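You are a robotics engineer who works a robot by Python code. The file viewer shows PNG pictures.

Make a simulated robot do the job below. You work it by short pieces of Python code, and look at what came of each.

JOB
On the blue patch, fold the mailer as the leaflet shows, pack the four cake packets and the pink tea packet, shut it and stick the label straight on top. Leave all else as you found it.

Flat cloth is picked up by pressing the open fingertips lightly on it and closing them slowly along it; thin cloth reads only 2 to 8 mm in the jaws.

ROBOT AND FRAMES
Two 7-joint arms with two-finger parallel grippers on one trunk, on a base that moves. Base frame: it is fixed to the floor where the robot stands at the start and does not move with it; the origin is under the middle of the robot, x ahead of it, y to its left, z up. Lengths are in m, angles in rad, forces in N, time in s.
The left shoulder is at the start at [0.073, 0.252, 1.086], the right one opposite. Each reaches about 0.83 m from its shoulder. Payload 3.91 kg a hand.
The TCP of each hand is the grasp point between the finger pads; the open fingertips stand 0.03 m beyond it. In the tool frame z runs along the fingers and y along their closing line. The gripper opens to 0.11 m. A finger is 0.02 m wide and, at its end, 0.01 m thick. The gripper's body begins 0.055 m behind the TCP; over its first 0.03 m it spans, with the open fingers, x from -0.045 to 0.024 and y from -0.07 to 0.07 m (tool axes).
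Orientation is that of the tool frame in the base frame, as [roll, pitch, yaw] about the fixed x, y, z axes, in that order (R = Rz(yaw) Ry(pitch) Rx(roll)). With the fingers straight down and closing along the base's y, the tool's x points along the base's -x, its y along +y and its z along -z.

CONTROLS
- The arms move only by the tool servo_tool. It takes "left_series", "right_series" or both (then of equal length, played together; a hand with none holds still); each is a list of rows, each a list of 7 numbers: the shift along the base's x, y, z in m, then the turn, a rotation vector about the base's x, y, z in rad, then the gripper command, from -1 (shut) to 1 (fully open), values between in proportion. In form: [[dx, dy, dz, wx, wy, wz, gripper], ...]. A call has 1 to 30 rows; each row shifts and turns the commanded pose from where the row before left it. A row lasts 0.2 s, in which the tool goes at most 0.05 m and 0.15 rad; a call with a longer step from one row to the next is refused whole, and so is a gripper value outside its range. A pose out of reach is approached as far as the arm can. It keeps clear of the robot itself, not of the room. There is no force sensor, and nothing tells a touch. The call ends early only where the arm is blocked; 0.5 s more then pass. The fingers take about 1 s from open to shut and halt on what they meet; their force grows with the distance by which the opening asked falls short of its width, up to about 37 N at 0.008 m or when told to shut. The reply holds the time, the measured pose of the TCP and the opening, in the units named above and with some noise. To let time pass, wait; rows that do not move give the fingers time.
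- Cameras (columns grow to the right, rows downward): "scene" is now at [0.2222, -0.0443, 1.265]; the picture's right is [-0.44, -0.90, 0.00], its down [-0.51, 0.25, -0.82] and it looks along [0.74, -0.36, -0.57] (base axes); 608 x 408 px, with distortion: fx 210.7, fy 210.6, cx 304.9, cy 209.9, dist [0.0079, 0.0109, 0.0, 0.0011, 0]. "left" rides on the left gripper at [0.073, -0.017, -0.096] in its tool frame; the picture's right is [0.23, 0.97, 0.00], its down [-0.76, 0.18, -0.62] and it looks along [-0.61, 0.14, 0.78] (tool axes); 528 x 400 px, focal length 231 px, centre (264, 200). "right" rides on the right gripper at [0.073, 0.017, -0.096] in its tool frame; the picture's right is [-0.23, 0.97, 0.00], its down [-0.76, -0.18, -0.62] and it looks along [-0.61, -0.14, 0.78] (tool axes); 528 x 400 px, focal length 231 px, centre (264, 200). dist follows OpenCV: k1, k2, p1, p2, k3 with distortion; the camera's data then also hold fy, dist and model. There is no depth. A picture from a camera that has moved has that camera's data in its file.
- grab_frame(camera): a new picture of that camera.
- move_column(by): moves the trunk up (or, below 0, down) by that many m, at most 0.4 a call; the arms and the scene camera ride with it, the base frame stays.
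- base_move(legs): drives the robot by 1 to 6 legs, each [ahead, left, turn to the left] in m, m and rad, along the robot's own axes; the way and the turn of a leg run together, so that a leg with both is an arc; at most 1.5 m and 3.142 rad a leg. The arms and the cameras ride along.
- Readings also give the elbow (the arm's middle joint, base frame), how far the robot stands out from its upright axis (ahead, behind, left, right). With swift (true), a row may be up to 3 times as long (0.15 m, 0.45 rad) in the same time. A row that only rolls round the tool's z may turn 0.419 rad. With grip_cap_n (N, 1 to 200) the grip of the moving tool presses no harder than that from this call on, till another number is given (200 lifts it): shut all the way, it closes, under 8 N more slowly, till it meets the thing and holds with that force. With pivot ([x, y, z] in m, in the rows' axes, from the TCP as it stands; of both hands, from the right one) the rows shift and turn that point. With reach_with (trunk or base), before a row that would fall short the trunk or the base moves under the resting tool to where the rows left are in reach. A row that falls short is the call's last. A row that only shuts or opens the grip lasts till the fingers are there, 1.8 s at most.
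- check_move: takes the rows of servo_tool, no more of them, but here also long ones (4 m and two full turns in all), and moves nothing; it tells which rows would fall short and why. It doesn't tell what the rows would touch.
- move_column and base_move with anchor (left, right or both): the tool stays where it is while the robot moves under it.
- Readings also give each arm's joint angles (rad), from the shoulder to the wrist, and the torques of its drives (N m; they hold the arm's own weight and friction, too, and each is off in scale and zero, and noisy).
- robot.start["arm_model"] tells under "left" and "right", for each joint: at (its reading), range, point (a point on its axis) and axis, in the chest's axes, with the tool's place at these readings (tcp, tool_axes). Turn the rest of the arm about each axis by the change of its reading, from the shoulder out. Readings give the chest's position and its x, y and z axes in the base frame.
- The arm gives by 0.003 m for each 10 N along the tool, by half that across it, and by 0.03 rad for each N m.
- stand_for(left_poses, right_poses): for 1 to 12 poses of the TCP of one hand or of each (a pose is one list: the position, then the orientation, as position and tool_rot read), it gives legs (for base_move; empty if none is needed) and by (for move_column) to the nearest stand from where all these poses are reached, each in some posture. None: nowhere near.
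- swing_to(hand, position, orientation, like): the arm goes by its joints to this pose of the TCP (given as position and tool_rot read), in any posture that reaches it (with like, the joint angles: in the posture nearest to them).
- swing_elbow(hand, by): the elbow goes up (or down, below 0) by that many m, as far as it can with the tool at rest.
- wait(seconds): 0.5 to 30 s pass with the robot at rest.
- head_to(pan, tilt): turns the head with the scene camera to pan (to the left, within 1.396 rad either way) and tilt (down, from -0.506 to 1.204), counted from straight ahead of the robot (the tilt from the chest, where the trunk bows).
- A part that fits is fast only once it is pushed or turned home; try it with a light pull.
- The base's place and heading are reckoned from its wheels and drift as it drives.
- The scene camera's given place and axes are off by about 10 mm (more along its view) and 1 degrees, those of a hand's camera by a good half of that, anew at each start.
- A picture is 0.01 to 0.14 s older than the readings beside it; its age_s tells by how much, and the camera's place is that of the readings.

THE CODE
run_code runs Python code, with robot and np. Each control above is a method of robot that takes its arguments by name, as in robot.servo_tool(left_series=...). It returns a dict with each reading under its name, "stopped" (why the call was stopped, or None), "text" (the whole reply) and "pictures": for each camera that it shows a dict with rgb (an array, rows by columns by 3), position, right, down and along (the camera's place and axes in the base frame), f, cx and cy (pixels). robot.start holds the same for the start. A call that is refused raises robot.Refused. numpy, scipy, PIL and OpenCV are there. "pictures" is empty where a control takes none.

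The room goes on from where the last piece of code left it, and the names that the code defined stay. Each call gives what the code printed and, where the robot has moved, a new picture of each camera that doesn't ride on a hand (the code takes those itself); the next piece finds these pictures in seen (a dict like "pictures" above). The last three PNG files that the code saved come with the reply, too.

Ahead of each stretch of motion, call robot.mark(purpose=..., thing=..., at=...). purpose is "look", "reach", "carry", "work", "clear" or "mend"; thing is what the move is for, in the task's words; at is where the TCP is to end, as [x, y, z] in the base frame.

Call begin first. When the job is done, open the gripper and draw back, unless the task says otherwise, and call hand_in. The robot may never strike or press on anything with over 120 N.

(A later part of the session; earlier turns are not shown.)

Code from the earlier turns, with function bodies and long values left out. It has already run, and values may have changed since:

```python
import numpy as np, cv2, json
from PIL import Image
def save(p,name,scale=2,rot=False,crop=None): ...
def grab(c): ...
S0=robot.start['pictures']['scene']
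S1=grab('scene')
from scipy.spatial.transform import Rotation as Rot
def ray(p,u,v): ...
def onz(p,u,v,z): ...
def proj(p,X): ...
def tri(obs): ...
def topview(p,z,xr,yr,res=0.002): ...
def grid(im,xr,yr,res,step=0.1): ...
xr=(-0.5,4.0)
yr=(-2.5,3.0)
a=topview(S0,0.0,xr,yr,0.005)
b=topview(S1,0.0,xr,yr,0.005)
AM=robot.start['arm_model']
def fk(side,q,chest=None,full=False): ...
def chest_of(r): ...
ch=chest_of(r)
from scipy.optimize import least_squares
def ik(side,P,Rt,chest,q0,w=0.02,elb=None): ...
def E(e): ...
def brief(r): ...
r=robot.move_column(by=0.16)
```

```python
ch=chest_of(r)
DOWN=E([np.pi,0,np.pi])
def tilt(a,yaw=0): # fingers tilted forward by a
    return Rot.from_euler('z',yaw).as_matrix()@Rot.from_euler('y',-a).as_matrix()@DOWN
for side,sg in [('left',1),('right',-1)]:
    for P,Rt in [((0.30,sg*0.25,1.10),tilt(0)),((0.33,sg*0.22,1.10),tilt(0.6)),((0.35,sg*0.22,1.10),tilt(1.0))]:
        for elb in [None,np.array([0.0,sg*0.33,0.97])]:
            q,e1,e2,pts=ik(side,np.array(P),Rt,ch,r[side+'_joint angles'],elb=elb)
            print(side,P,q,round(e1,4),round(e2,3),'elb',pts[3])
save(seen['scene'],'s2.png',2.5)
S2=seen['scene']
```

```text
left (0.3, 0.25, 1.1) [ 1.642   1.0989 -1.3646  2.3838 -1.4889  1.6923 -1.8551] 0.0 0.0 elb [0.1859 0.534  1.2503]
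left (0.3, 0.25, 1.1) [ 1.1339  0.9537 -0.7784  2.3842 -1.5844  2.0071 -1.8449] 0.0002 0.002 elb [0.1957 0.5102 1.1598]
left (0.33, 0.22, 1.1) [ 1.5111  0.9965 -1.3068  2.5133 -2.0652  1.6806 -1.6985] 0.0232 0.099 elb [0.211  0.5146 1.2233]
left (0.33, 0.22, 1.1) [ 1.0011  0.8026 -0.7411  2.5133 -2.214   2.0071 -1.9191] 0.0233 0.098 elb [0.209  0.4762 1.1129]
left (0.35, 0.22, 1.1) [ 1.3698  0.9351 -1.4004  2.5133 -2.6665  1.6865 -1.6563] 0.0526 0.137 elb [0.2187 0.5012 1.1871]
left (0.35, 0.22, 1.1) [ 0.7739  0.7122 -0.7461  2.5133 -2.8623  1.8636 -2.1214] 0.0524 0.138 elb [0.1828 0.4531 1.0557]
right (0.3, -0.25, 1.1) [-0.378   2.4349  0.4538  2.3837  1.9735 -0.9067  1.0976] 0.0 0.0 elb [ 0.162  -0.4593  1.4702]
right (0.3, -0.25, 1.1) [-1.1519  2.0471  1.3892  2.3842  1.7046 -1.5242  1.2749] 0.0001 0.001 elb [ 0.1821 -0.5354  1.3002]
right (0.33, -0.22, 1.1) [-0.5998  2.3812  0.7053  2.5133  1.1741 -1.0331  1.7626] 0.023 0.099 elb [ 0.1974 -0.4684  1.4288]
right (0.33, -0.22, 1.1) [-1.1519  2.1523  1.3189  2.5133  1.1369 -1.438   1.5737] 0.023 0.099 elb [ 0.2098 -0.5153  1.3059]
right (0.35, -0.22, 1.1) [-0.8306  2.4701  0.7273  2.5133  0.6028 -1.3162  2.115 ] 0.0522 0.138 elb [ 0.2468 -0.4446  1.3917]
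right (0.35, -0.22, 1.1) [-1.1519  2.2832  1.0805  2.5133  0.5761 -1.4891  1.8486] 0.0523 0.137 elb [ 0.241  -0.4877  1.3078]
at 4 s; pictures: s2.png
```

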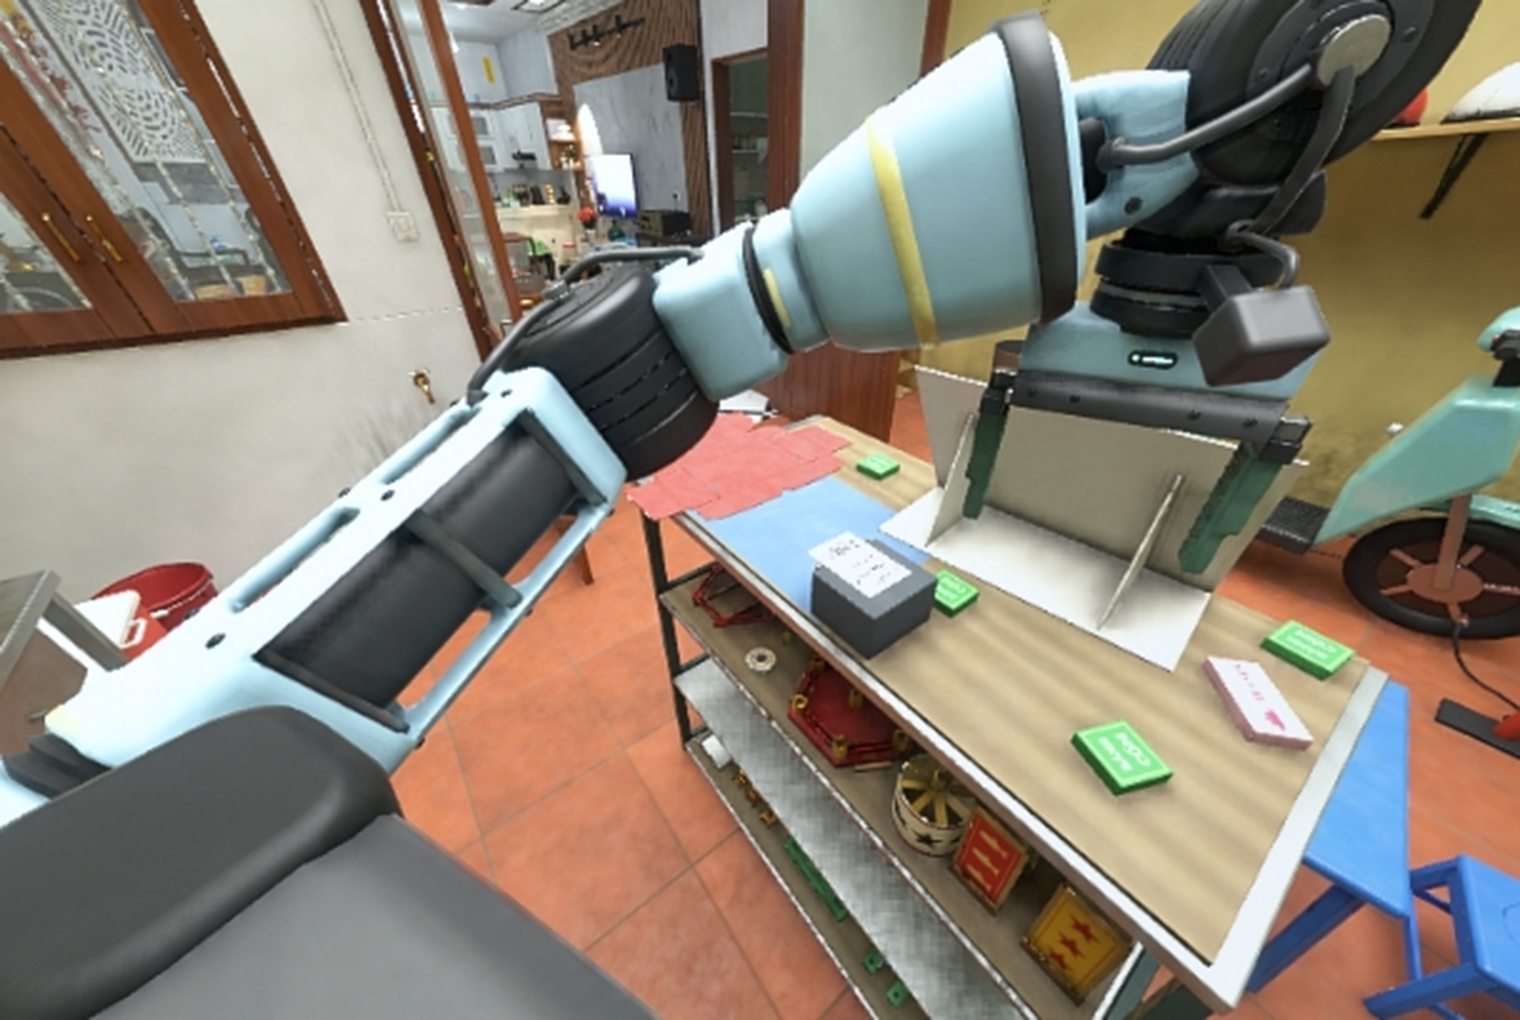

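```python
rng=np.random.default_rng(0)
def allik(side,P,Rt,ch,n=25):
    rg=np.array(AM[side]['range']); out=[]
    for i in range(n):
        q0=rng.uniform(rg[:,0],rg[:,1])
        q,e1,e2,pts=ik(side,np.array(P),Rt,ch,q0,w=0.002)
        if e1<0.002 and e2<0.01: out.append((q,pts[3],np.min(np.minimum(q-rg[:,0],rg[:,1]-q))))
    return out
for side,sg in [('left',1),('right',-1)]:
    for P,Rt in [((0.36,sg*0.15,1.10),tilt(0)),((0.45,sg*0.18,1.10),tilt(0.9))]:
        o=allik(side,P,Rt,ch,20)
        o.sort(key=lambda t:abs(t[1][1]))
        print(side,P)
        for q,e,m in o[:8]: print('  ',q.round(2),e.round(2),round(m,2))
```

```text
left (0.36, 0.15, 1.1)
   [-0.8   2.57  0.94  2.11  1.93 -1.12  1.29] [0.25 0.41 1.42] 0.0
   [ 1.33  0.61 -1.01  2.12 -1.69  2.01 -1.75] [0.28 0.42 1.16] 0.0
   [ 1.33  0.61 -1.01  2.11  1.45 -2.01  1.39] [0.28 0.42 1.16] 0.0
   [ 1.33  0.61 -1.01  2.11  1.45 -2.01  1.39] [0.28 0.42 1.16] 0.0
   [ 1.33  0.61 -1.01  2.11  1.45 -2.01  1.39] [0.28 0.42 1.16] 0.0
   [ 1.33  0.61 -1.01  2.11  1.45 -2.01  1.39] [0.28 0.42 1.16] 0.0
   [ 1.33  0.61 -1.01  2.11  1.45 -2.01  1.39] [0.28 0.42 1.16] 0.0
   [ 2.19  0.65 -2.01  2.12 -1.31  1.27 -1.8 ] [0.26 0.43 1.37] 0.4
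left (0.45, 0.18, 1.1)
   [ 0.53  0.11 -0.33  2.35 -0.07 -1.83  0.32] [0.16 0.28 0.96] 0.17
   [ 0.83  0.6  -0.73  2.35 -2.86  1.77 -2.21] [0.21 0.42 1.05] 0.0
   [-0.98  2.42  0.92  2.35  0.62 -1.24  1.92] [0.26 0.45 1.36] 0.14
   [ 1.13  0.78 -1.07  2.35  0.43 -1.66  1.23] [0.23 0.47 1.13] 0.17
   [ 2.01  0.79 -2.05  2.35 -2.54  1.32 -1.34] [0.25 0.47 1.32] 0.17
   [-1.15  2.35  1.12  2.35  0.6  -1.34  1.78] [0.25 0.47 1.31] 0.0
   [-1.15  2.35  1.12  2.35  0.6  -1.34  1.78] [0.25 0.47 1.31] 0.0
   [ 1.38  0.85 -1.35  2.35  0.5  -1.57  1.4 ] [0.24 0.48 1.18] 0.17
right (0.36, -0.15, 1.1)
   [ 2.63  0.29 -2.57  2.11 -0.86  0.76 -2.1 ] [ 0.23 -0.33  1.5 ] 0.0
   [ 2.51  0.44 -2.4   2.11  2.08 -0.93  1.19] [ 0.24 -0.38  1.46] 0.17
   [-0.81  2.57  0.96  2.11 -1.22  1.13 -1.84] [ 0.26 -0.41  1.41] 0.0
   [ 1.33  0.6  -1.02  2.11  1.46 -2.01  1.4 ] [ 0.28 -0.42  1.16] 0.0
   [ 1.33  0.6  -1.02  2.11  1.46 -2.01  1.4 ] [ 0.28 -0.42  1.16] 0.0
   [ 1.33  0.6  -1.02  2.11  1.46 -2.01  1.4 ] [ 0.28 -0.42  1.16] 0.0
   [ 2.18  0.65 -2.    2.11 -1.31  1.27 -1.8 ] [ 0.27 -0.43  1.37] 0.4
   [ 2.12  0.67 -1.93  2.11  1.8  -1.33  1.36] [ 0.27 -0.44  1.36] 0.4
right (0.45, -0.18, 1.1)
   [ 0.43 -0.4  -0.08  2.35  2.77  1.71  2.91] [ 0.12 -0.12  0.97] 0.0
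   [ 0.44 -0.35 -0.1   2.35 -0.35 -1.73 -0.18] [ 0.13 -0.13  0.97] 0.05
   [ 0.5   0.   -0.27  2.35 -0.14 -1.82  0.2 ] [ 0.15 -0.25  0.96] 0.17
   [ 0.58  0.21 -0.4   2.35 -0.   -1.84  0.44] [ 0.17 -0.31  0.97] 0.17
   [ 0.59  0.24 -0.42  2.35  0.02 -1.84  0.48] [ 0.17 -0.32  0.97] 0.17
   [ 0.59  0.25 -0.42  2.35  0.02 -1.84  0.49] [ 0.17 -0.32  0.98] 0.17
   [ 0.72  0.46 -0.59  2.35  0.18 -1.81  0.75] [ 0.2  -0.38  1.01] 0.17
   [-0.8   2.57  0.72  2.35 -2.52  1.12 -1.03] [ 0.26 -0.42  1.41] 0.0
at 4 s; pictures: none, as the robot has not moved
```

```python
ST={'r':r}
def upd(r):
    ST['r']=r; return r
def pose(side,r=None):
    r=r or ST['r']; return np.array(r[side+'_position']),E(r[side+'_tool_rot'])
def gcmd(w): return float(np.clip(w/0.11*2-1,-1,1))
GR={'left':1.0,'right':1.0}
def seg(P0,R0,P1,R1,g0,g1,n=None,v=0.045,w=0.13,ease=True):
    d=np.array(P1)-P0; rv=Rot.from_matrix(R1@R0.T).as_rotvec()
    k=1.3 if ease else 1.0
    if n is None: n=max(1,int(np.ceil(k*max(np.linalg.norm(d)/v,np.linalg.norm(rv)/w))))
    t=np.linspace(0,1,n+1)
    s=(0.5*t+0.5*(3*t**2-2*t**3)) if ease else t
    return [list(d*(s[i+1]-s[i]))+list(rv*(s[i+1]-s[i]))+[float(g0+(g1-g0)*t[i+1])] for i in range(n)]
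P0,R0_=pose('left')
robot.mark(purpose="look",thing="leaflet (arms in for the drive round the table)",at=[0.36,0.2,1.13])
rows=seg(P0,R0_,np.array([0.36,0.2,1.13]),DOWN,1,1)
r=upd(robot.servo_tool(left_series=rows)); brief(r)
q,e1,e2,pts=ik('right',np.array([0.36,-0.2,1.13]),DOWN,chest_of(r),r['left_joint angles']);print(q,e1,pts[3])
try:
    r=upd(robot.swing_to(hand='right',position=[0.36,-0.2,1.13],orientation=[np.pi,0,np.pi],like=list(map(float,q)))); brief(r)
except robot.Refused as e: print(e)
r=upd(robot.head_to(pan=1.1,tilt=0.55))
S3=grab('scene'); save(S3,'s3.png',2.5)
```

```text
stopped: None clock 6.2
left [0.3586, 0.203, 1.131] [-3.139, 0.003, -3.141] gap 0.1101 elb [0.2424, 0.4855, 1.2905] q [1.843, 0.871, -1.511, 2.142, -1.415, 1.655, -1.862]
right [0.3365, -0.3583, 1.2587] [3.139, 0.002, -3.14] gap 0.1099 elb [0.0656, -0.5071, 1.4654] q [-0.012, 2.238, 0.396, 2.004, 2.246, -1.456, 0.581]
base [0.0007, -0.0025, 0.001] out [0.404, 0.28, 0.553, 0.588] chest [-0.012, 0.0004, 1.2597] [0.9902, 0.0, -0.1396] trunk [-0.51, 0.004] head [0.499, 0.599]
[ 1.84    0.8619 -1.5148  2.1368 -1.4168  1.6553 -1.858 ] 1.8603107973214712e-07 [ 0.245  -0.4847  1.2894]
stopped: None clock 12.6
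left [0.3586, 0.2027, 1.1315] [-3.141, 0.003, -3.139] gap 0.1101 elb [0.2397, 0.4896, 1.2906] q [1.857, 0.871, -1.527, 2.14, -1.41, 1.648, -1.862]
right [0.3608, -0.1998, 1.1283] [-3.141, -0.006, -3.141] gap 0.1099 elb [0.2438, -0.485, 1.2811] q [1.799, 0.855, -1.47, 2.128, -1.428, 1.686, -1.859]
base [0.0007, -0.0025, 0.001] out [0.407, 0.28, 0.552, 0.55] chest [-0.012, 0.0003, 1.2597] [0.9902, 0.0, -0.1394] trunk [-0.51, 0.004] head [0.499, 0.599]
at 14 s; pictures: scene, s3.png
```

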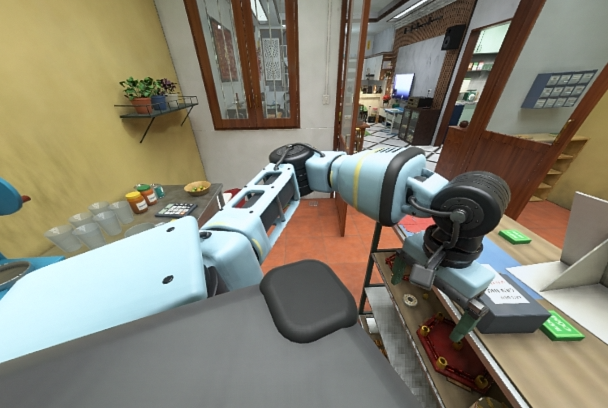

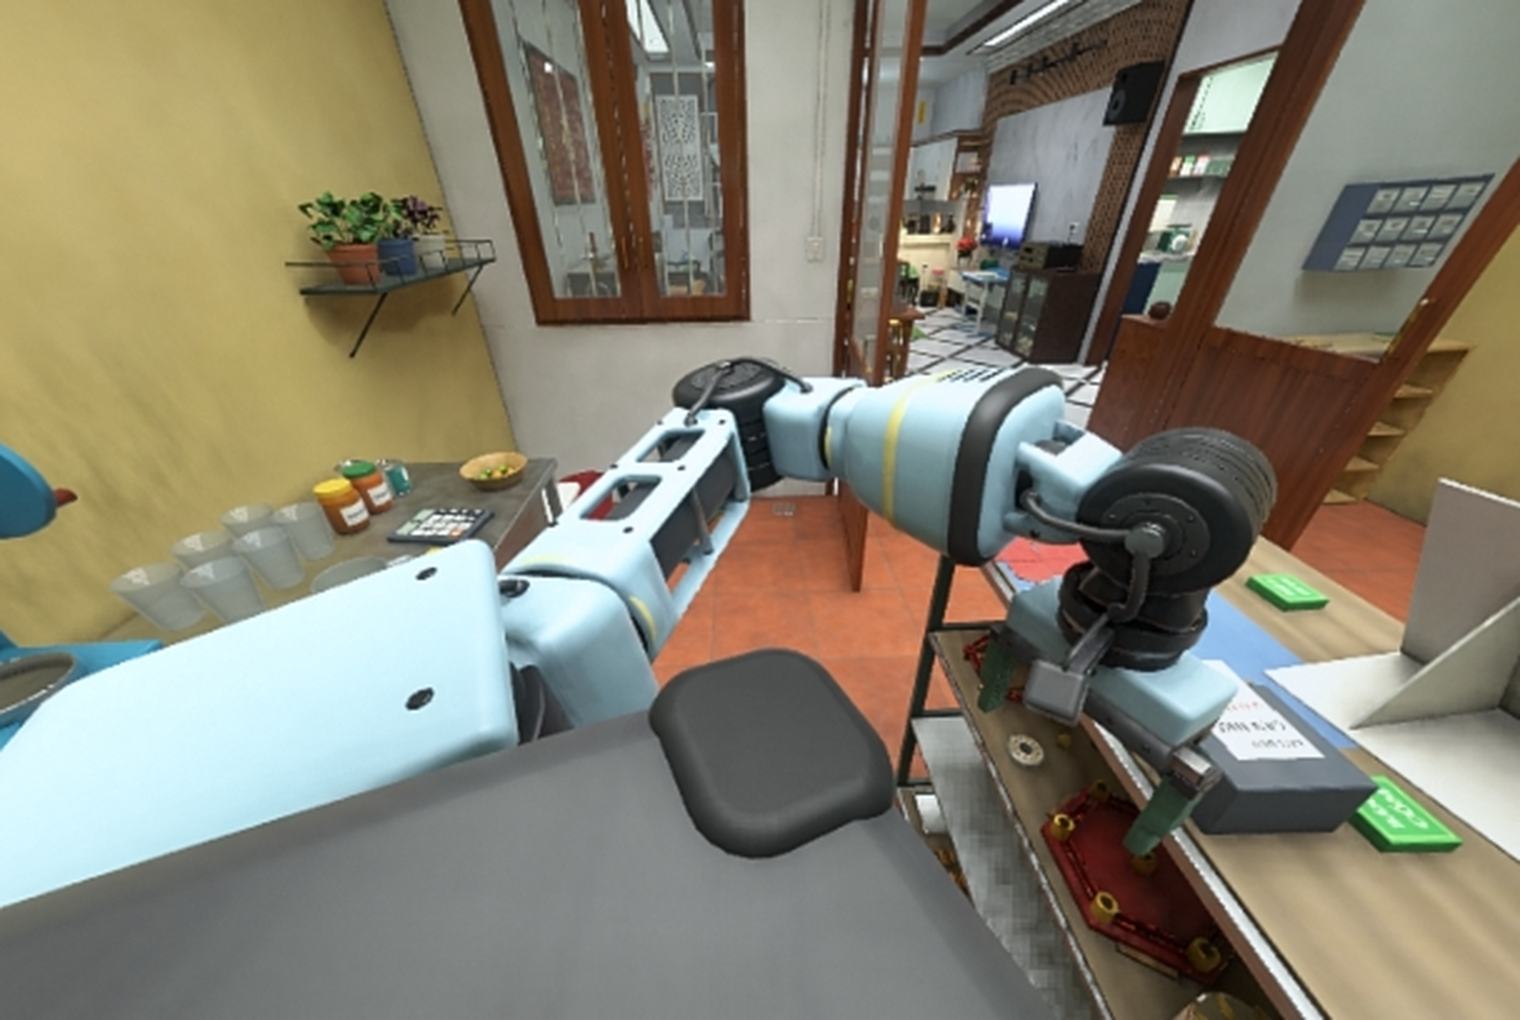

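```python
A_=np.array([0.914,-0.407]);B_=np.array([0.407,0.914])
def ab(P): return np.array([P[:2]@A_,P[:2]@B_,P[2]])
print(S3['position'])
print('steel corner',tri([(S3,555/2.5,460/2.5),(S2,47/2.5,571/2.5)]))
for z in [0.75,0.85,0.95]: print('steel',z,ab(onz(S3,555/2.5,460/2.5,z)),ab(onz(S3,495/2.5,545/2.5,z)))
print('leaf1',ab(onz(S3,857/2.5,590/2.5,0)),ab(onz(S2,590/2.5,583/2.5,0)),ab(onz(S3,838/2.5,497/2.5,0)))
print('leaf2',ab(onz(S3,1290/2.5,552/2.5,0)),ab(onz(S2,890/2.5,458/2.5,0)))
print('wall',ab(onz(S3,1420/2.5,520/2.5,0)),ab(onz(S3,1350/2.5,503/2.5,0)))
print('cart leg',ab(onz(S3,900/2.5,790/2.5,0.1)),ab(onz(S2,686/2.5,750/2.5,0.1)))
print('scooter',ab(onz(S2,1440/2.5,636/2.5,0)),'pump',ab(onz(S2,1436/2.5,718/2.5,0)))
print('bluetable',ab(onz(S2,1408/2.5,687/2.5,0.45)),ab(onz(S2,1408/2.5,915/2.5,0.45)))
for uv in [(1215,965),(1372,667),(820,416),(628,495),(648,519),(745,413)]: print(uv,ab(onz(S2,uv[0]/2.5,uv[1]/2.5,0.945)))
```

```text
[0.0614 0.0915 1.4547]
steel corner (array([0.1733, 1.8095, 0.7232]), [0.008, 0.008])
steel 0.75 [-0.5623  1.6841  0.75  ] [-0.5679  1.1954  0.75  ]
steel 0.85 [-0.4798  1.4605  0.85  ] [-0.4847  1.0412  0.85  ]
steel 0.95 [-0.3974  1.237   0.95  ] [-0.4014  0.8869  0.95  ]
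leaf1 [0.5288 1.9064 0.    ] [0.5256 1.8676 0.    ] [0.5945 2.7578 0.    ]
leaf2 [2.646  2.0951 0.    ] [2.3975 1.8699 0.    ]
wall [3.5323 2.3453 0.    ] [3.379  2.5353 0.    ]
cart leg [0.4327 0.9285 0.1   ] [0.4289 0.9003 0.1   ]
scooter [ 2.8689 -0.2764  0.    ] pump [ 2.3683 -0.3268  0.    ]
bluetable [ 1.725  -0.1511  0.45  ] [ 1.1083 -0.2307  0.45  ]
(1215, 965) [0.4381 0.0002 0.945 ]
(1372, 667) [ 0.917  -0.0044  0.945 ]
(820, 416) [0.9197 0.9599 0.945 ]
(628, 495) [0.3864 0.9019 0.945 ]
(648, 519) [0.3786 0.8071 0.945 ]
(745, 413) [0.7863 1.0861 0.945 ]
at 14 s; pictures: none, as the robot has not moved
```

```python
TH_A=np.arctan2(A_[1],A_[0])
def xy_of(a,b): return a*A_+b*B_
def legs_to(pts,cur=None):
    x,y,th=cur if cur is not None else ST['r']['robot x, y, heading']
    legs=[]
    for (X,Y,T) in pts:
        dth=(T-th+np.pi)%(2*np.pi)-np.pi
        c,s=np.cos(th),np.sin(th); d=np.array([c*(X-x)+s*(Y-y),-s*(X-x)+c*(Y-y)])
        if abs(dth)>1e-6:
            V=np.array([[np.sin(dth),-(1-np.cos(dth))],[1-np.cos(dth),np.sin(dth)]])/dth
            d=np.linalg.solve(V,d)
        legs.append([float(d[0]),float(d[1]),float(dth)]); x,y,th=X,Y,th+dth
    return legs
def abp(a,b,t): return (*xy_of(a,b),TH_A+t)
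robot.mark(purpose="look",thing="mailer blank and blue patch, on the way to the leaflet",at=[0.64,0.75,1.13])
r=upd(robot.head_to(pan=0.0,tilt=0.6))
L=legs_to([abp(-0.06,0.75,0)]);print(L,abp(-0.06,0.75,0))
r=upd(robot.base_move(legs=L));brief(r)
S4=grab('scene');save(S4,'s4.png',2.5)
L4=grab('left');R4=grab('right');save(L4,'l4.png',2,rot=True);save(R4,'r4.png',2,rot=True)
```

```text
[[0.09719893615873128, 0.7542539074692054, -0.4199347008825107]] (np.float64(0.25040999999999997), np.float64(0.70992), np.float64(-0.41893470088251056))
stopped: None clock 22.8
left [0.6572, 0.7453, 1.1312] [-3.139, 0.005, 2.732] gap 0.1101 elb [0.6639, 1.0529, 1.2937] q [1.857, 0.871, -1.527, 2.14, -1.41, 1.648, -1.862]
right [0.4983, 0.375, 1.1291] [-3.141, -0.003, 2.729] gap 0.1099 elb [0.2809, 0.162, 1.2808] q [1.799, 0.855, -1.468, 2.128, -1.426, 1.686, -1.857]
base [0.2481, 0.7023, -0.409] out [0.407, 0.28, 0.552, 0.55] chest [0.2352, 0.7062, 1.2597] [0.9082, -0.3947, -0.1391] trunk [-0.51, 0.004] head [0.0, 0.6]
at 23 s; pictures: scene, s4.png, l4.png, r4.png
```

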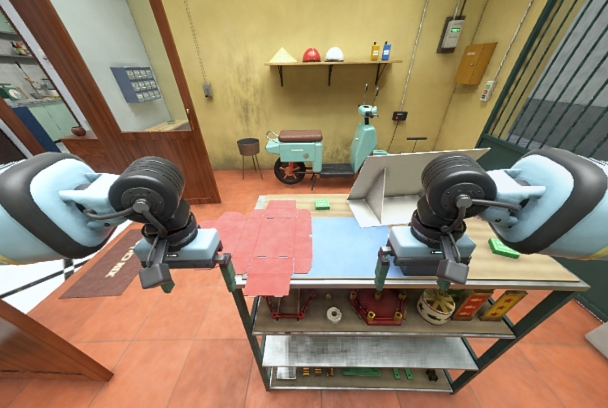

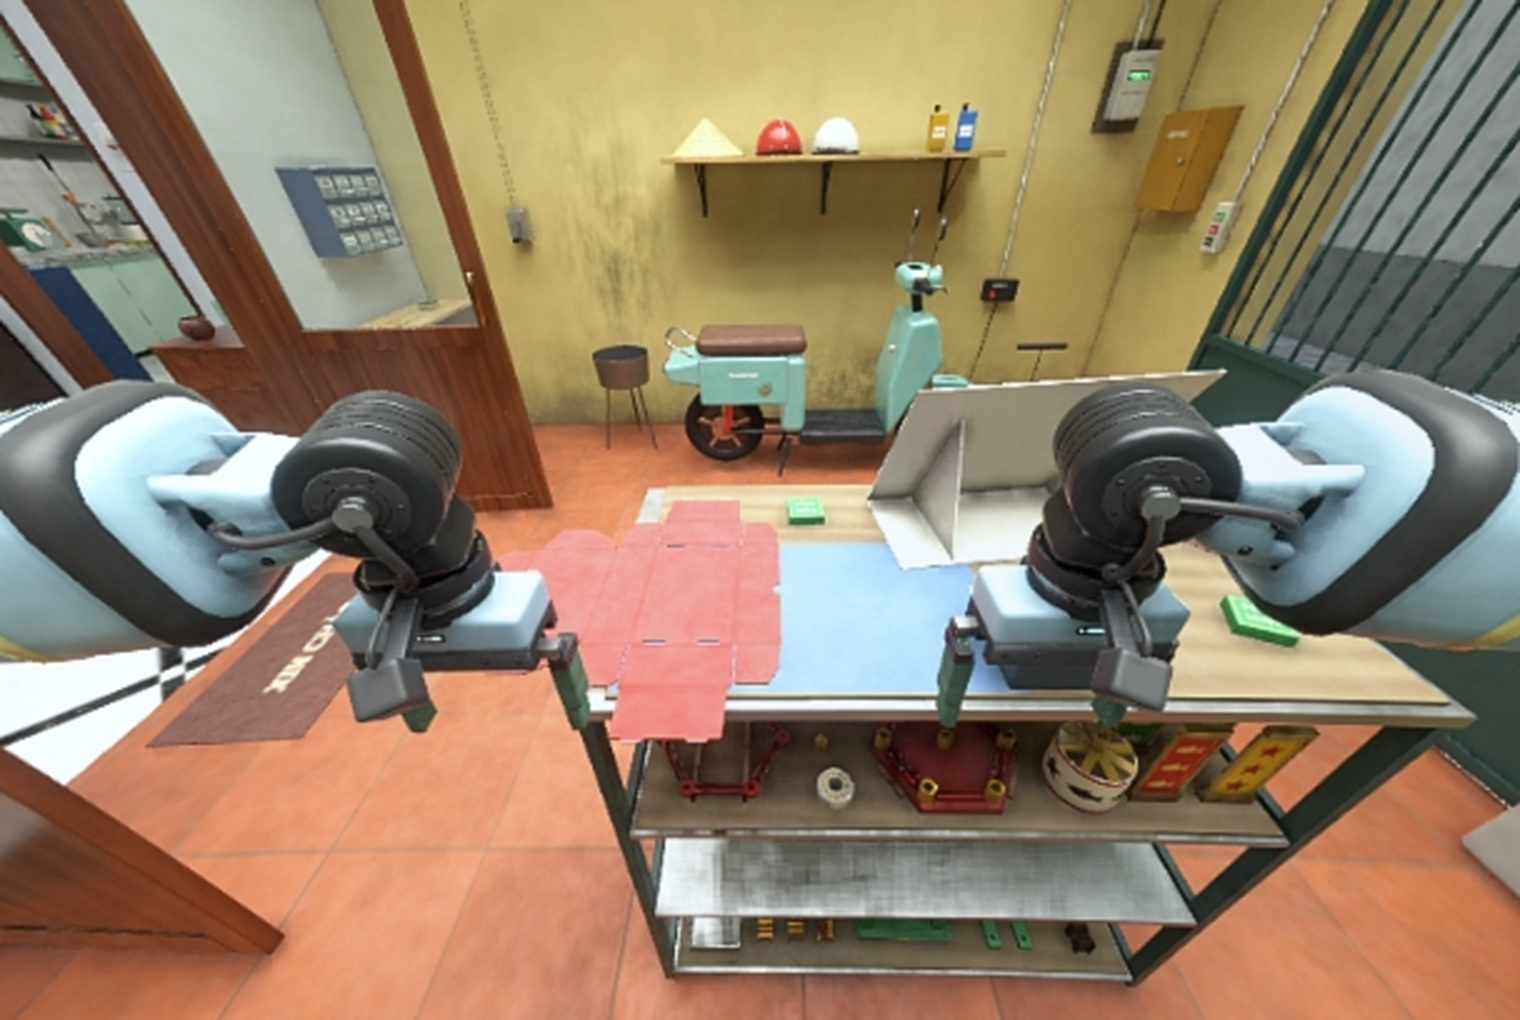

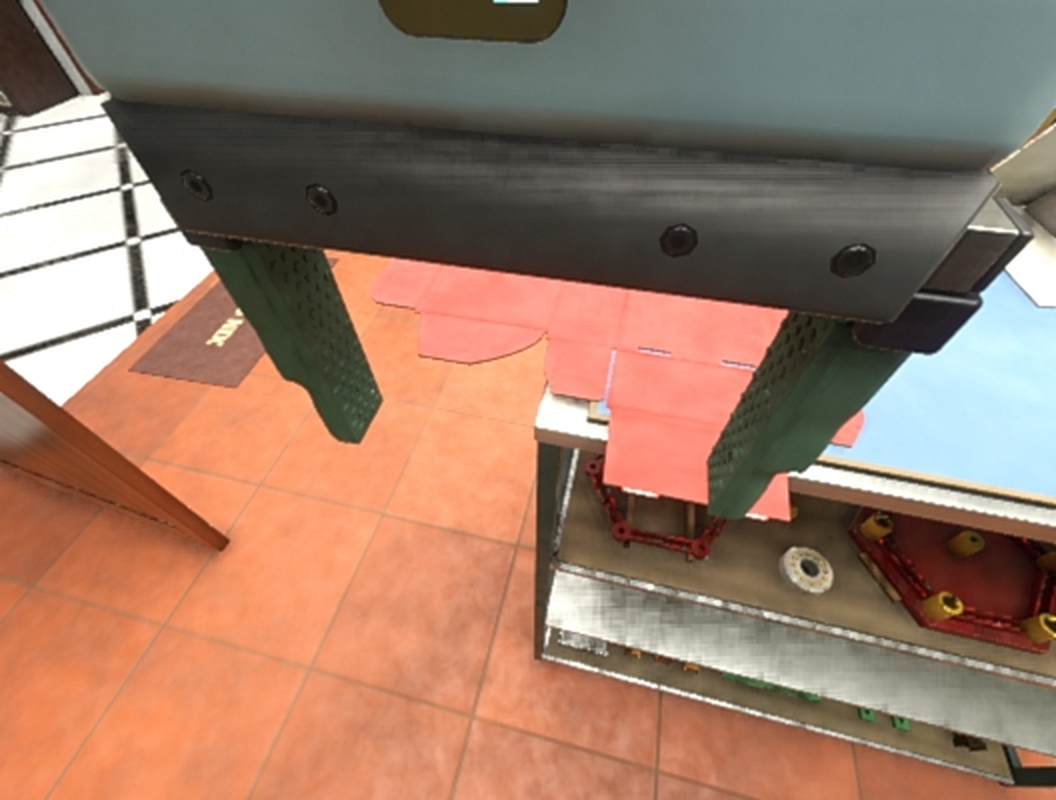

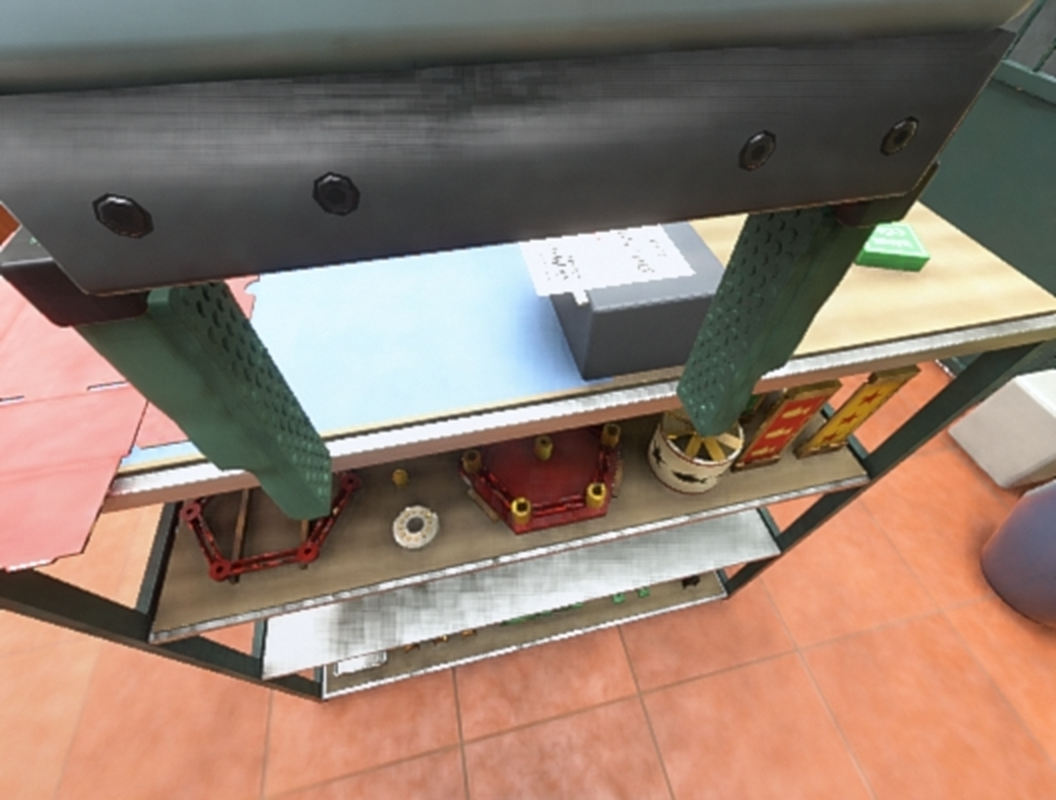

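```python
def topab(p,z,ar,br,res=0.001,g=0.05,A=None,B=None,O=np.zeros(2)):
    A=A_ if A is None else A; B=B_ if B is None else B
    xs=np.arange(ar[1],ar[0],-res); ys=np.arange(br[1],br[0],-res)
    Y,X=np.meshgrid(ys,xs)
    XY=O+X.ravel()[:,None]*A+Y.ravel()[:,None]*B
    P=np.c_[XY,np.full(X.size,z)]
    uv=proj(p,P); uv[((P-np.array(p['position']))@np.array(p['along']))<0.02]=-10
    im=cv2.remap(p['rgb'],uv[:,0].reshape(X.shape).astype(np.float32),uv[:,1].reshape(X.shape).astype(np.float32),cv2.INTER_CUBIC)
    return grid(im,ar,br,res,g) if g else im
Image.fromarray(topab(S4,0.947,(0.3,1.0),(0.1,1.3),0.001,0.1)).save('t0.png')
save(S4,'s4c.png',7,crop=(180,180,380,310))
```

```text
at 23 s; pictures: t0.png, s4c.png
```

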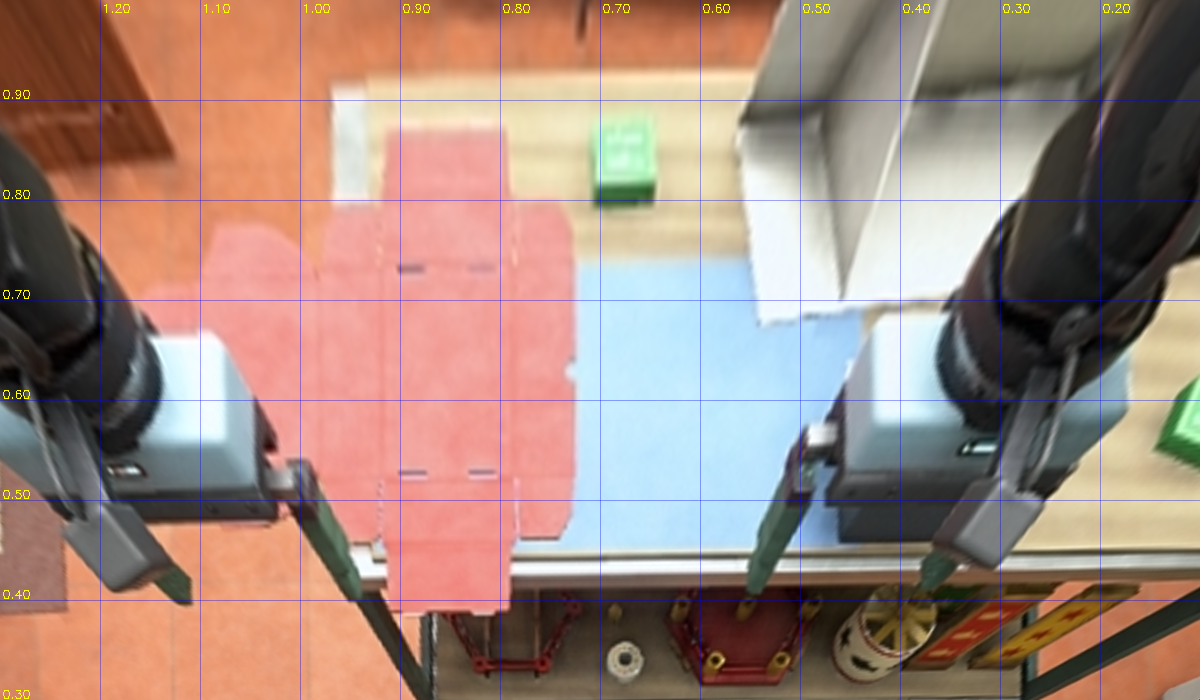

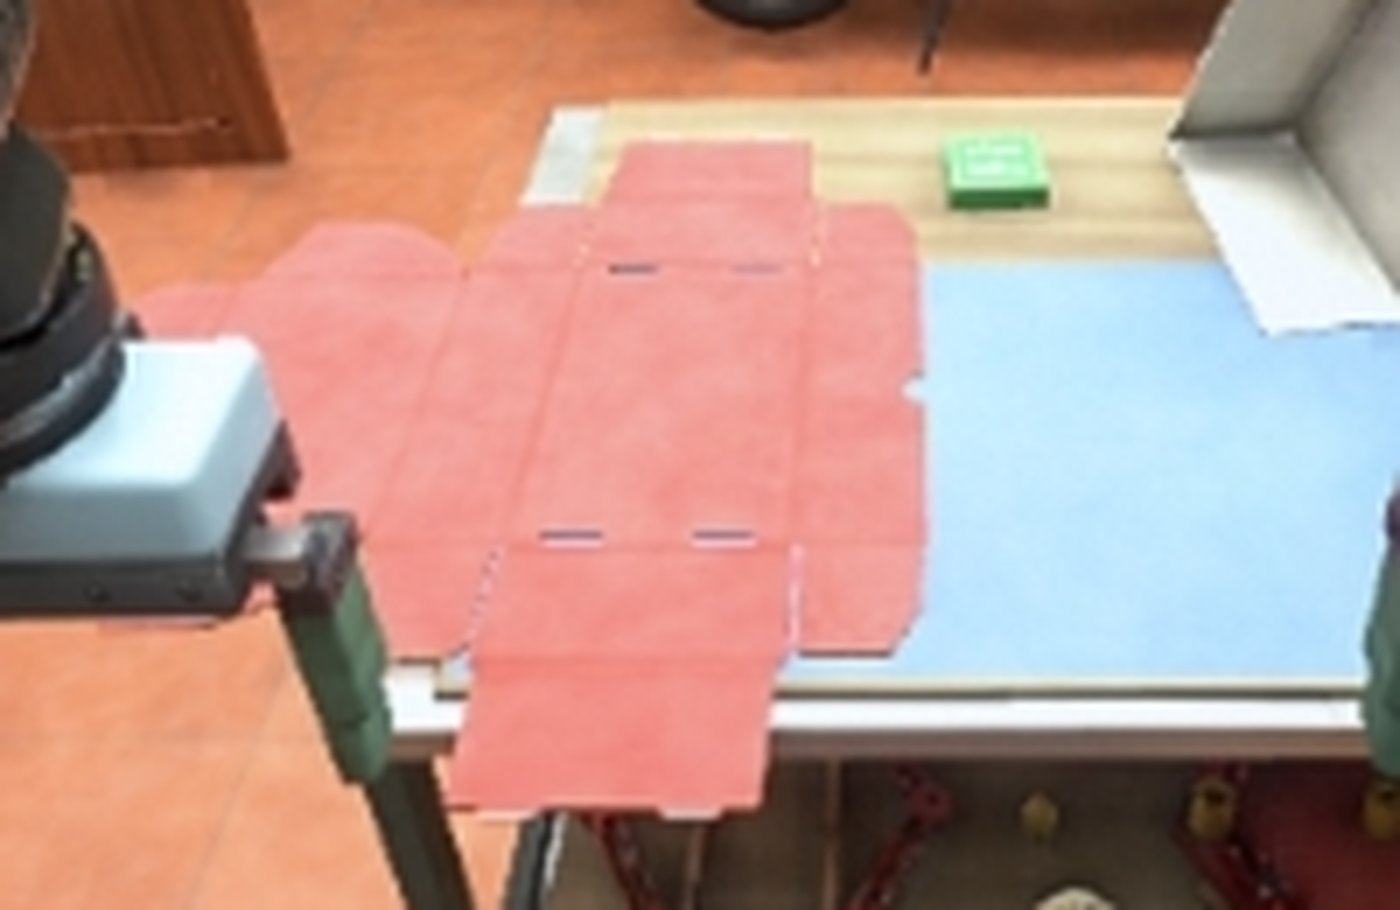

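```python
print(ab(onz(S4,272/2.5,952/2.5,0)),ab(onz(S4,283/2.5,935/2.5,0)),ab(onz(S4,553/2.5,505/2.5,0)))
robot.mark(purpose="look",thing="leaflet",at=[*map(float,xy_of(0.83,1.09)),1.13])
L=legs_to([abp(-0.05,1.15,-0.45),abp(0.22,1.43,-1.42),abp(0.63,1.45,-np.pi/2)]);print(L)
r=upd(robot.base_move(legs=L));brief(r)
S5=grab('scene');save(S5,'s5.png',2.5)
L5=grab('left');R5=grab('right');save(L5,'l5.png',2,rot=True);save(R5,'r5.png',2,rot=True)
```

```text
[0.5006 1.8283 0.    ] [0.5298 1.8287 0.    ] [2.3444 1.8451 0.    ]
[[-0.08098820668935917, 0.40378771716581996, -0.45993470088251076], [-0.06761030297633015, 0.3991776399769703, -0.9699999999999998], [0.010956881071853681, 0.4109452854126255, -0.15079632679489663]]
stopped: None clock 34.2
left [1.2307, 0.6689, 1.1312] [-3.138, 0.003, 1.178] gap 0.1101 elb [1.5384, 0.6668, 1.2924] q [1.857, 0.871, -1.527, 2.14, -1.41, 1.648, -1.862]
right [0.8577, 0.8219, 1.1294] [-3.14, -0.007, 1.174] gap 0.1099 elb [0.6398, 1.0357, 1.2835] q [1.799, 0.855, -1.468, 2.128, -1.426, 1.686, -1.857]
base [1.178, 1.079, -1.967] out [0.407, 0.28, 0.554, 0.548] chest [1.1869, 1.091, 1.2597] [-0.3805, -0.9142, -0.1394] trunk [-0.51, 0.004] head [0.002, 0.6]
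at 34 s; pictures: scene, s5.png, l5.png, r5.png
```

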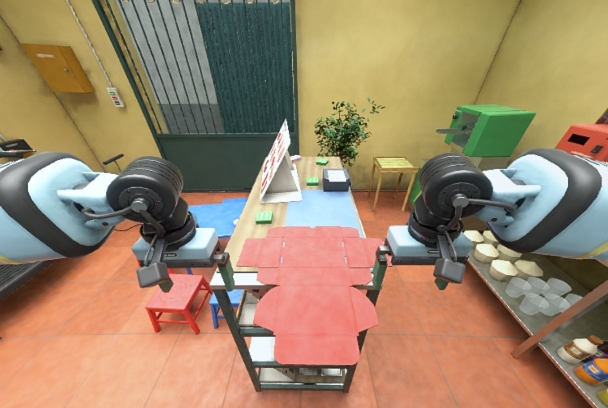

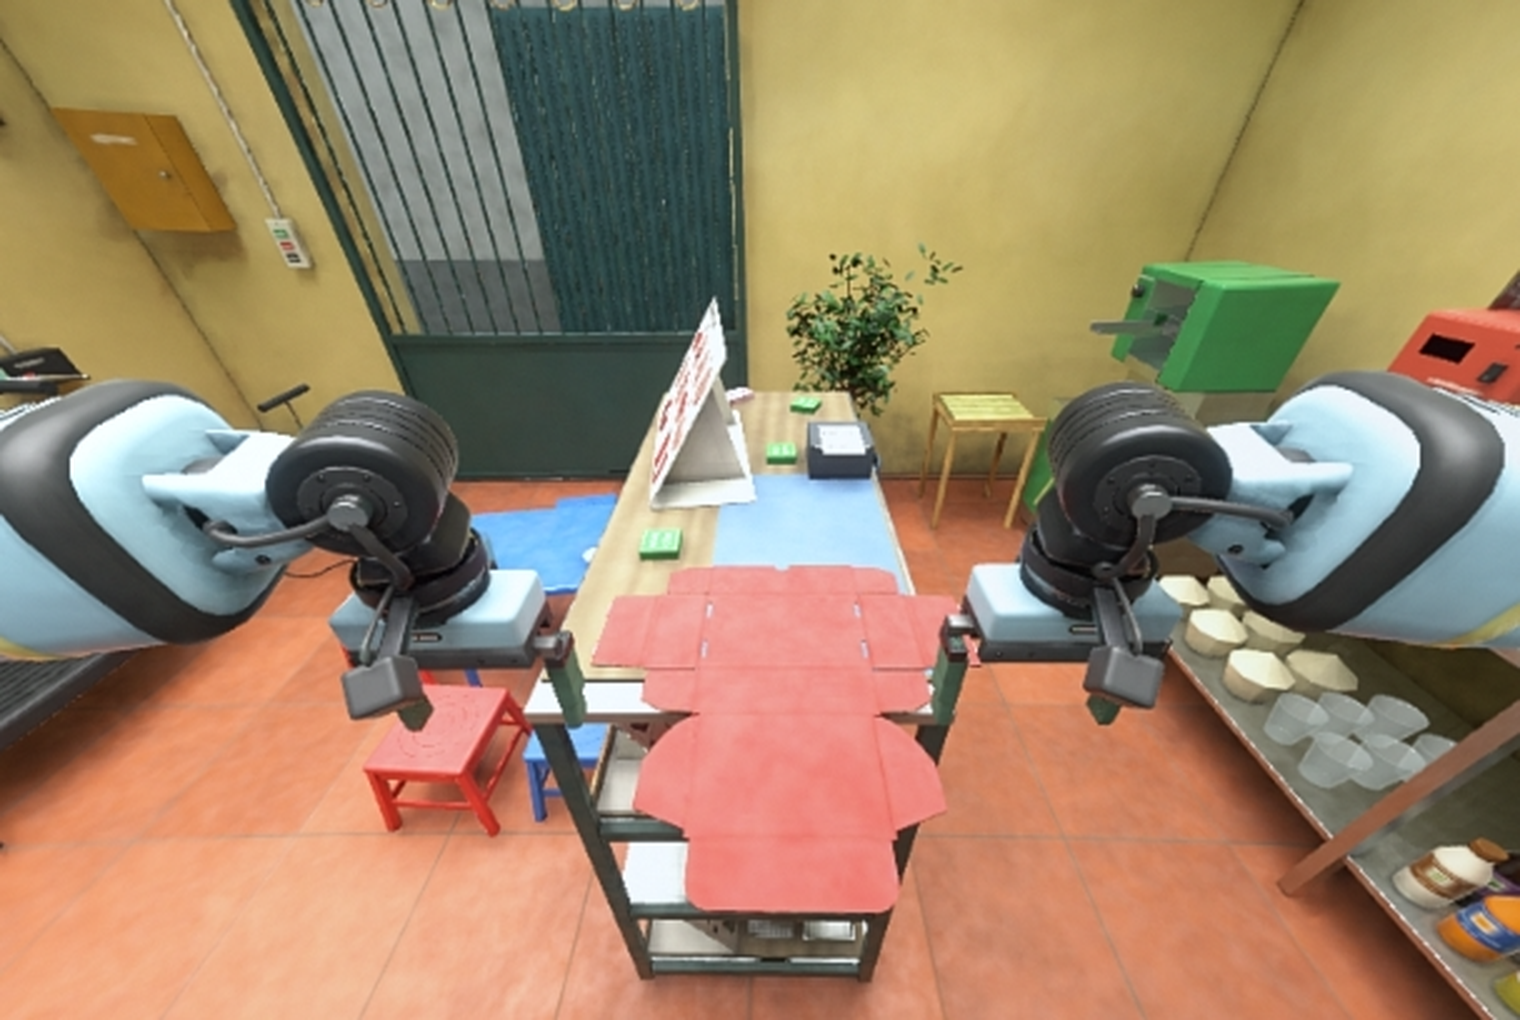

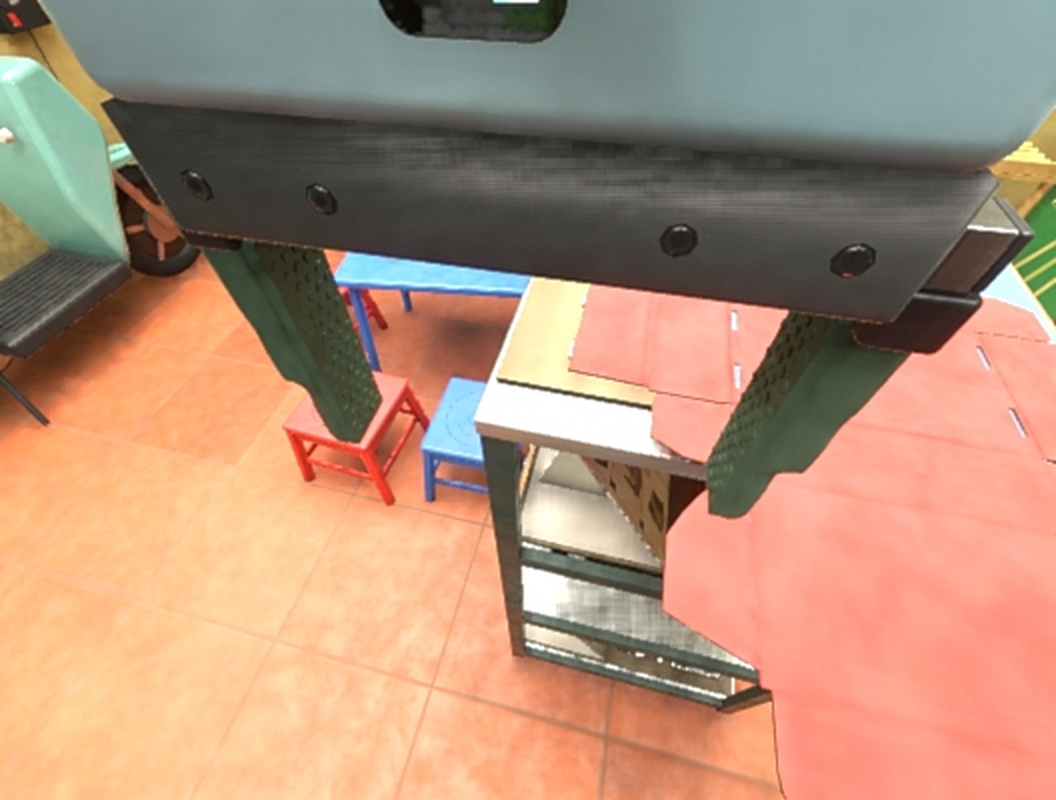

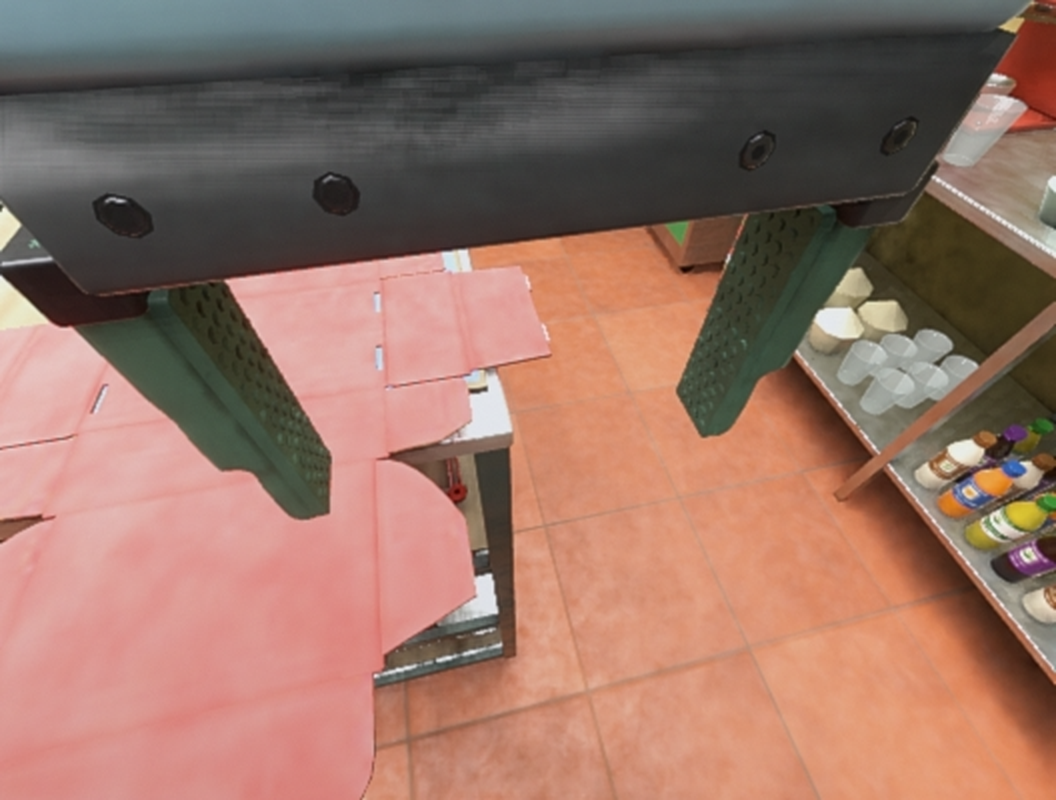

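```python
for n,uv in dict(red1=(392,830),red2=(497,833),blue1=(541,822),cartleg=(645,977),cartleg2=(872,980),steel=(1287,892)).items(): print(n,ab(onz(S5,uv[0]/2.5,uv[1]/2.5,0)))
for n,uv in dict(c1=(524,713),c2=(545,680),lf=(650,505),lf2=(755,503)).items(): print(n,ab(onz(S5,uv[0]/2.5,uv[1]/2.5,0.945)))
X,e=tri([(S4,917/2.5,391/2.5),(S5,716/2.5,297/2.5)]);print('top left',ab(X),e)
X,e=tri([(S4,1226/2.5,371/2.5),(S0,651/2.5,241/2.5),(S2,1308/2.5,463/2.5)]);print('top right',ab(X),e)
print(ab(onz(S0,677/2.5,437/2.5,0.945)),ab(onz(S4,868/2.5,498/2.5,0.945)))
Image.fromarray(topab(S5,0.947,(0.3,1.0),(0.1,1.3),0.001,0.1)).save('t0.png')
Image.fromarray(topab(S5,0.0,(-0.8,3.0),(-1.0,1.5),0.004,0.5)).save('t1.png')
```

```text
red1 [1.6311 0.6766 0.    ]
red2 [1.3544 0.6804 0.    ]
blue1 [1.2502 0.6509 0.    ]
cartleg [0.9055 0.9619 0.    ]
cartleg2 [0.4185 0.9534 0.    ]
steel [-0.5877  0.7444 -0.    ]
c1 [0.9182 0.9918 0.945 ]
c2 [0.9115 0.9464 0.945 ]
lf [0.8658 0.5572 0.945 ]
lf2 [0.6778 0.5452 0.945 ]
top left [0.7194 0.5473 1.2511] [0.0422, 0.0422]
top right [0.7679 0.1323 1.2089] [0.0063, 0.0051, 0.0025]
[0.9053 0.1448 0.945 ] [0.882  0.5582 0.945 ]
at 34 s; pictures: t0.png, t1.png
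```

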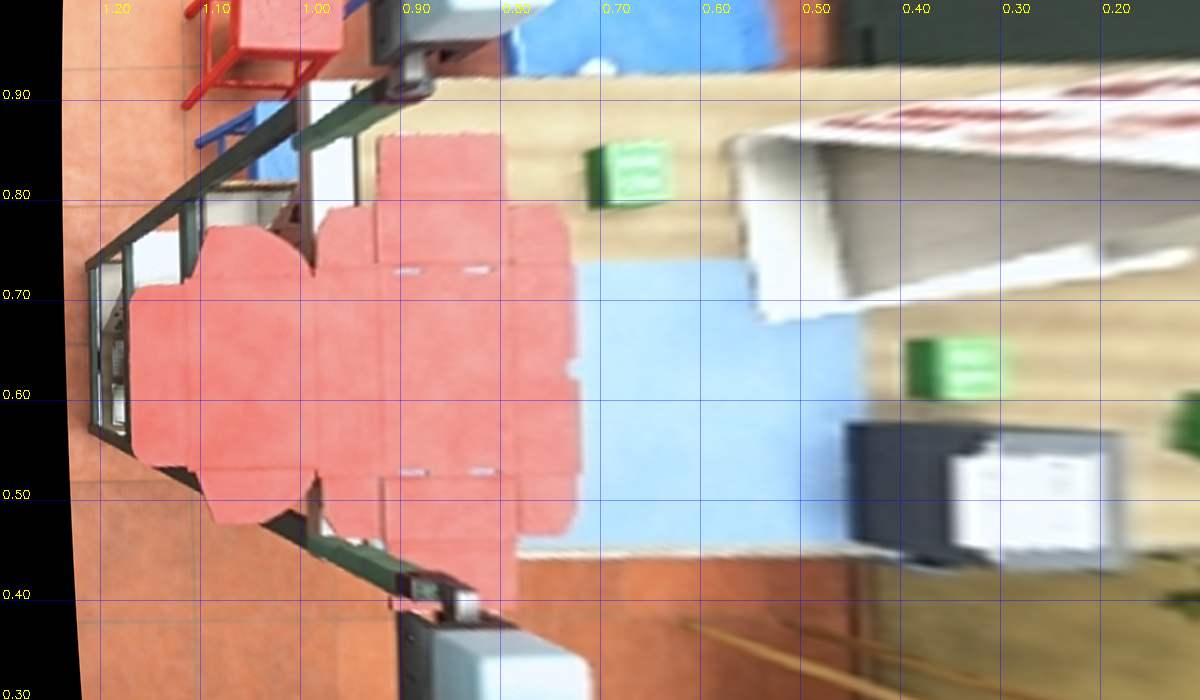

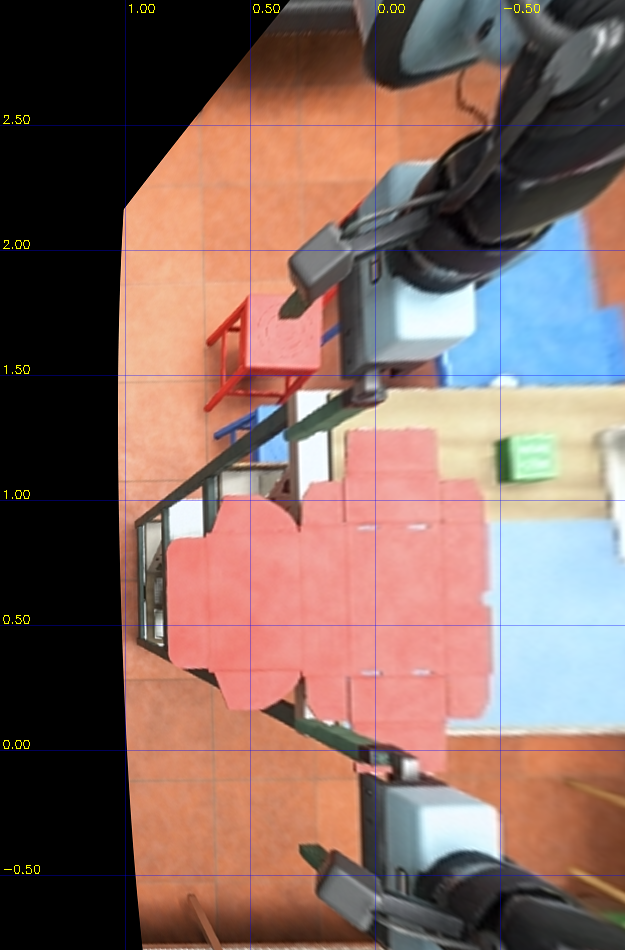

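```python
robot.mark(purpose="look",thing="leaflet",at=[*map(float,xy_of(1.04,0.9)),1.13])
L=legs_to([abp(1.0,1.45,-np.pi/2),abp(1.42,1.27,-2.95),abp(1.42,1.12,-np.pi)]);print(L)
r=upd(robot.base_move(legs=L));brief(r)
S6=grab('scene');save(S6,'s6.png',2.5)
L6=grab('left');R6=grab('right');save(L6,'l6.png',2,rot=True);save(R6,'r6.png',2,rot=True)
```

```text
[[0.018258036430706854, 0.3631399853879607, -0.02273102767740731], [-0.13918609076375255, 0.4755884438796635, -1.3792036732051032], [0.014376955095896433, 0.14961898692612702, -0.19159265358979294]]
stopped: None clock 44.2
left [1.3708, 0.3785, 1.1313] [-3.138, 0.004, -0.376] gap 0.1101 elb [1.373, 0.0682, 1.2941] q [1.857, 0.871, -1.527, 2.14, -1.41, 1.648, -1.862]
right [1.5184, 0.7533, 1.1293] [3.141, -0.004, -0.382] gap 0.1099 elb [1.73, 0.9741, 1.2784] q [1.799, 0.855, -1.468, 2.128, -1.426, 1.686, -1.857]
base [1.7813, 0.4318, 2.767] out [0.407, 0.28, 0.553, 0.549] chest [1.7911, 0.4284, 1.2595] [-0.92, 0.3663, -0.1394] trunk [-0.51, 0.004] head [0.002, 0.6]
at 44 s; pictures: scene, s6.png, l6.png, r6.png
```

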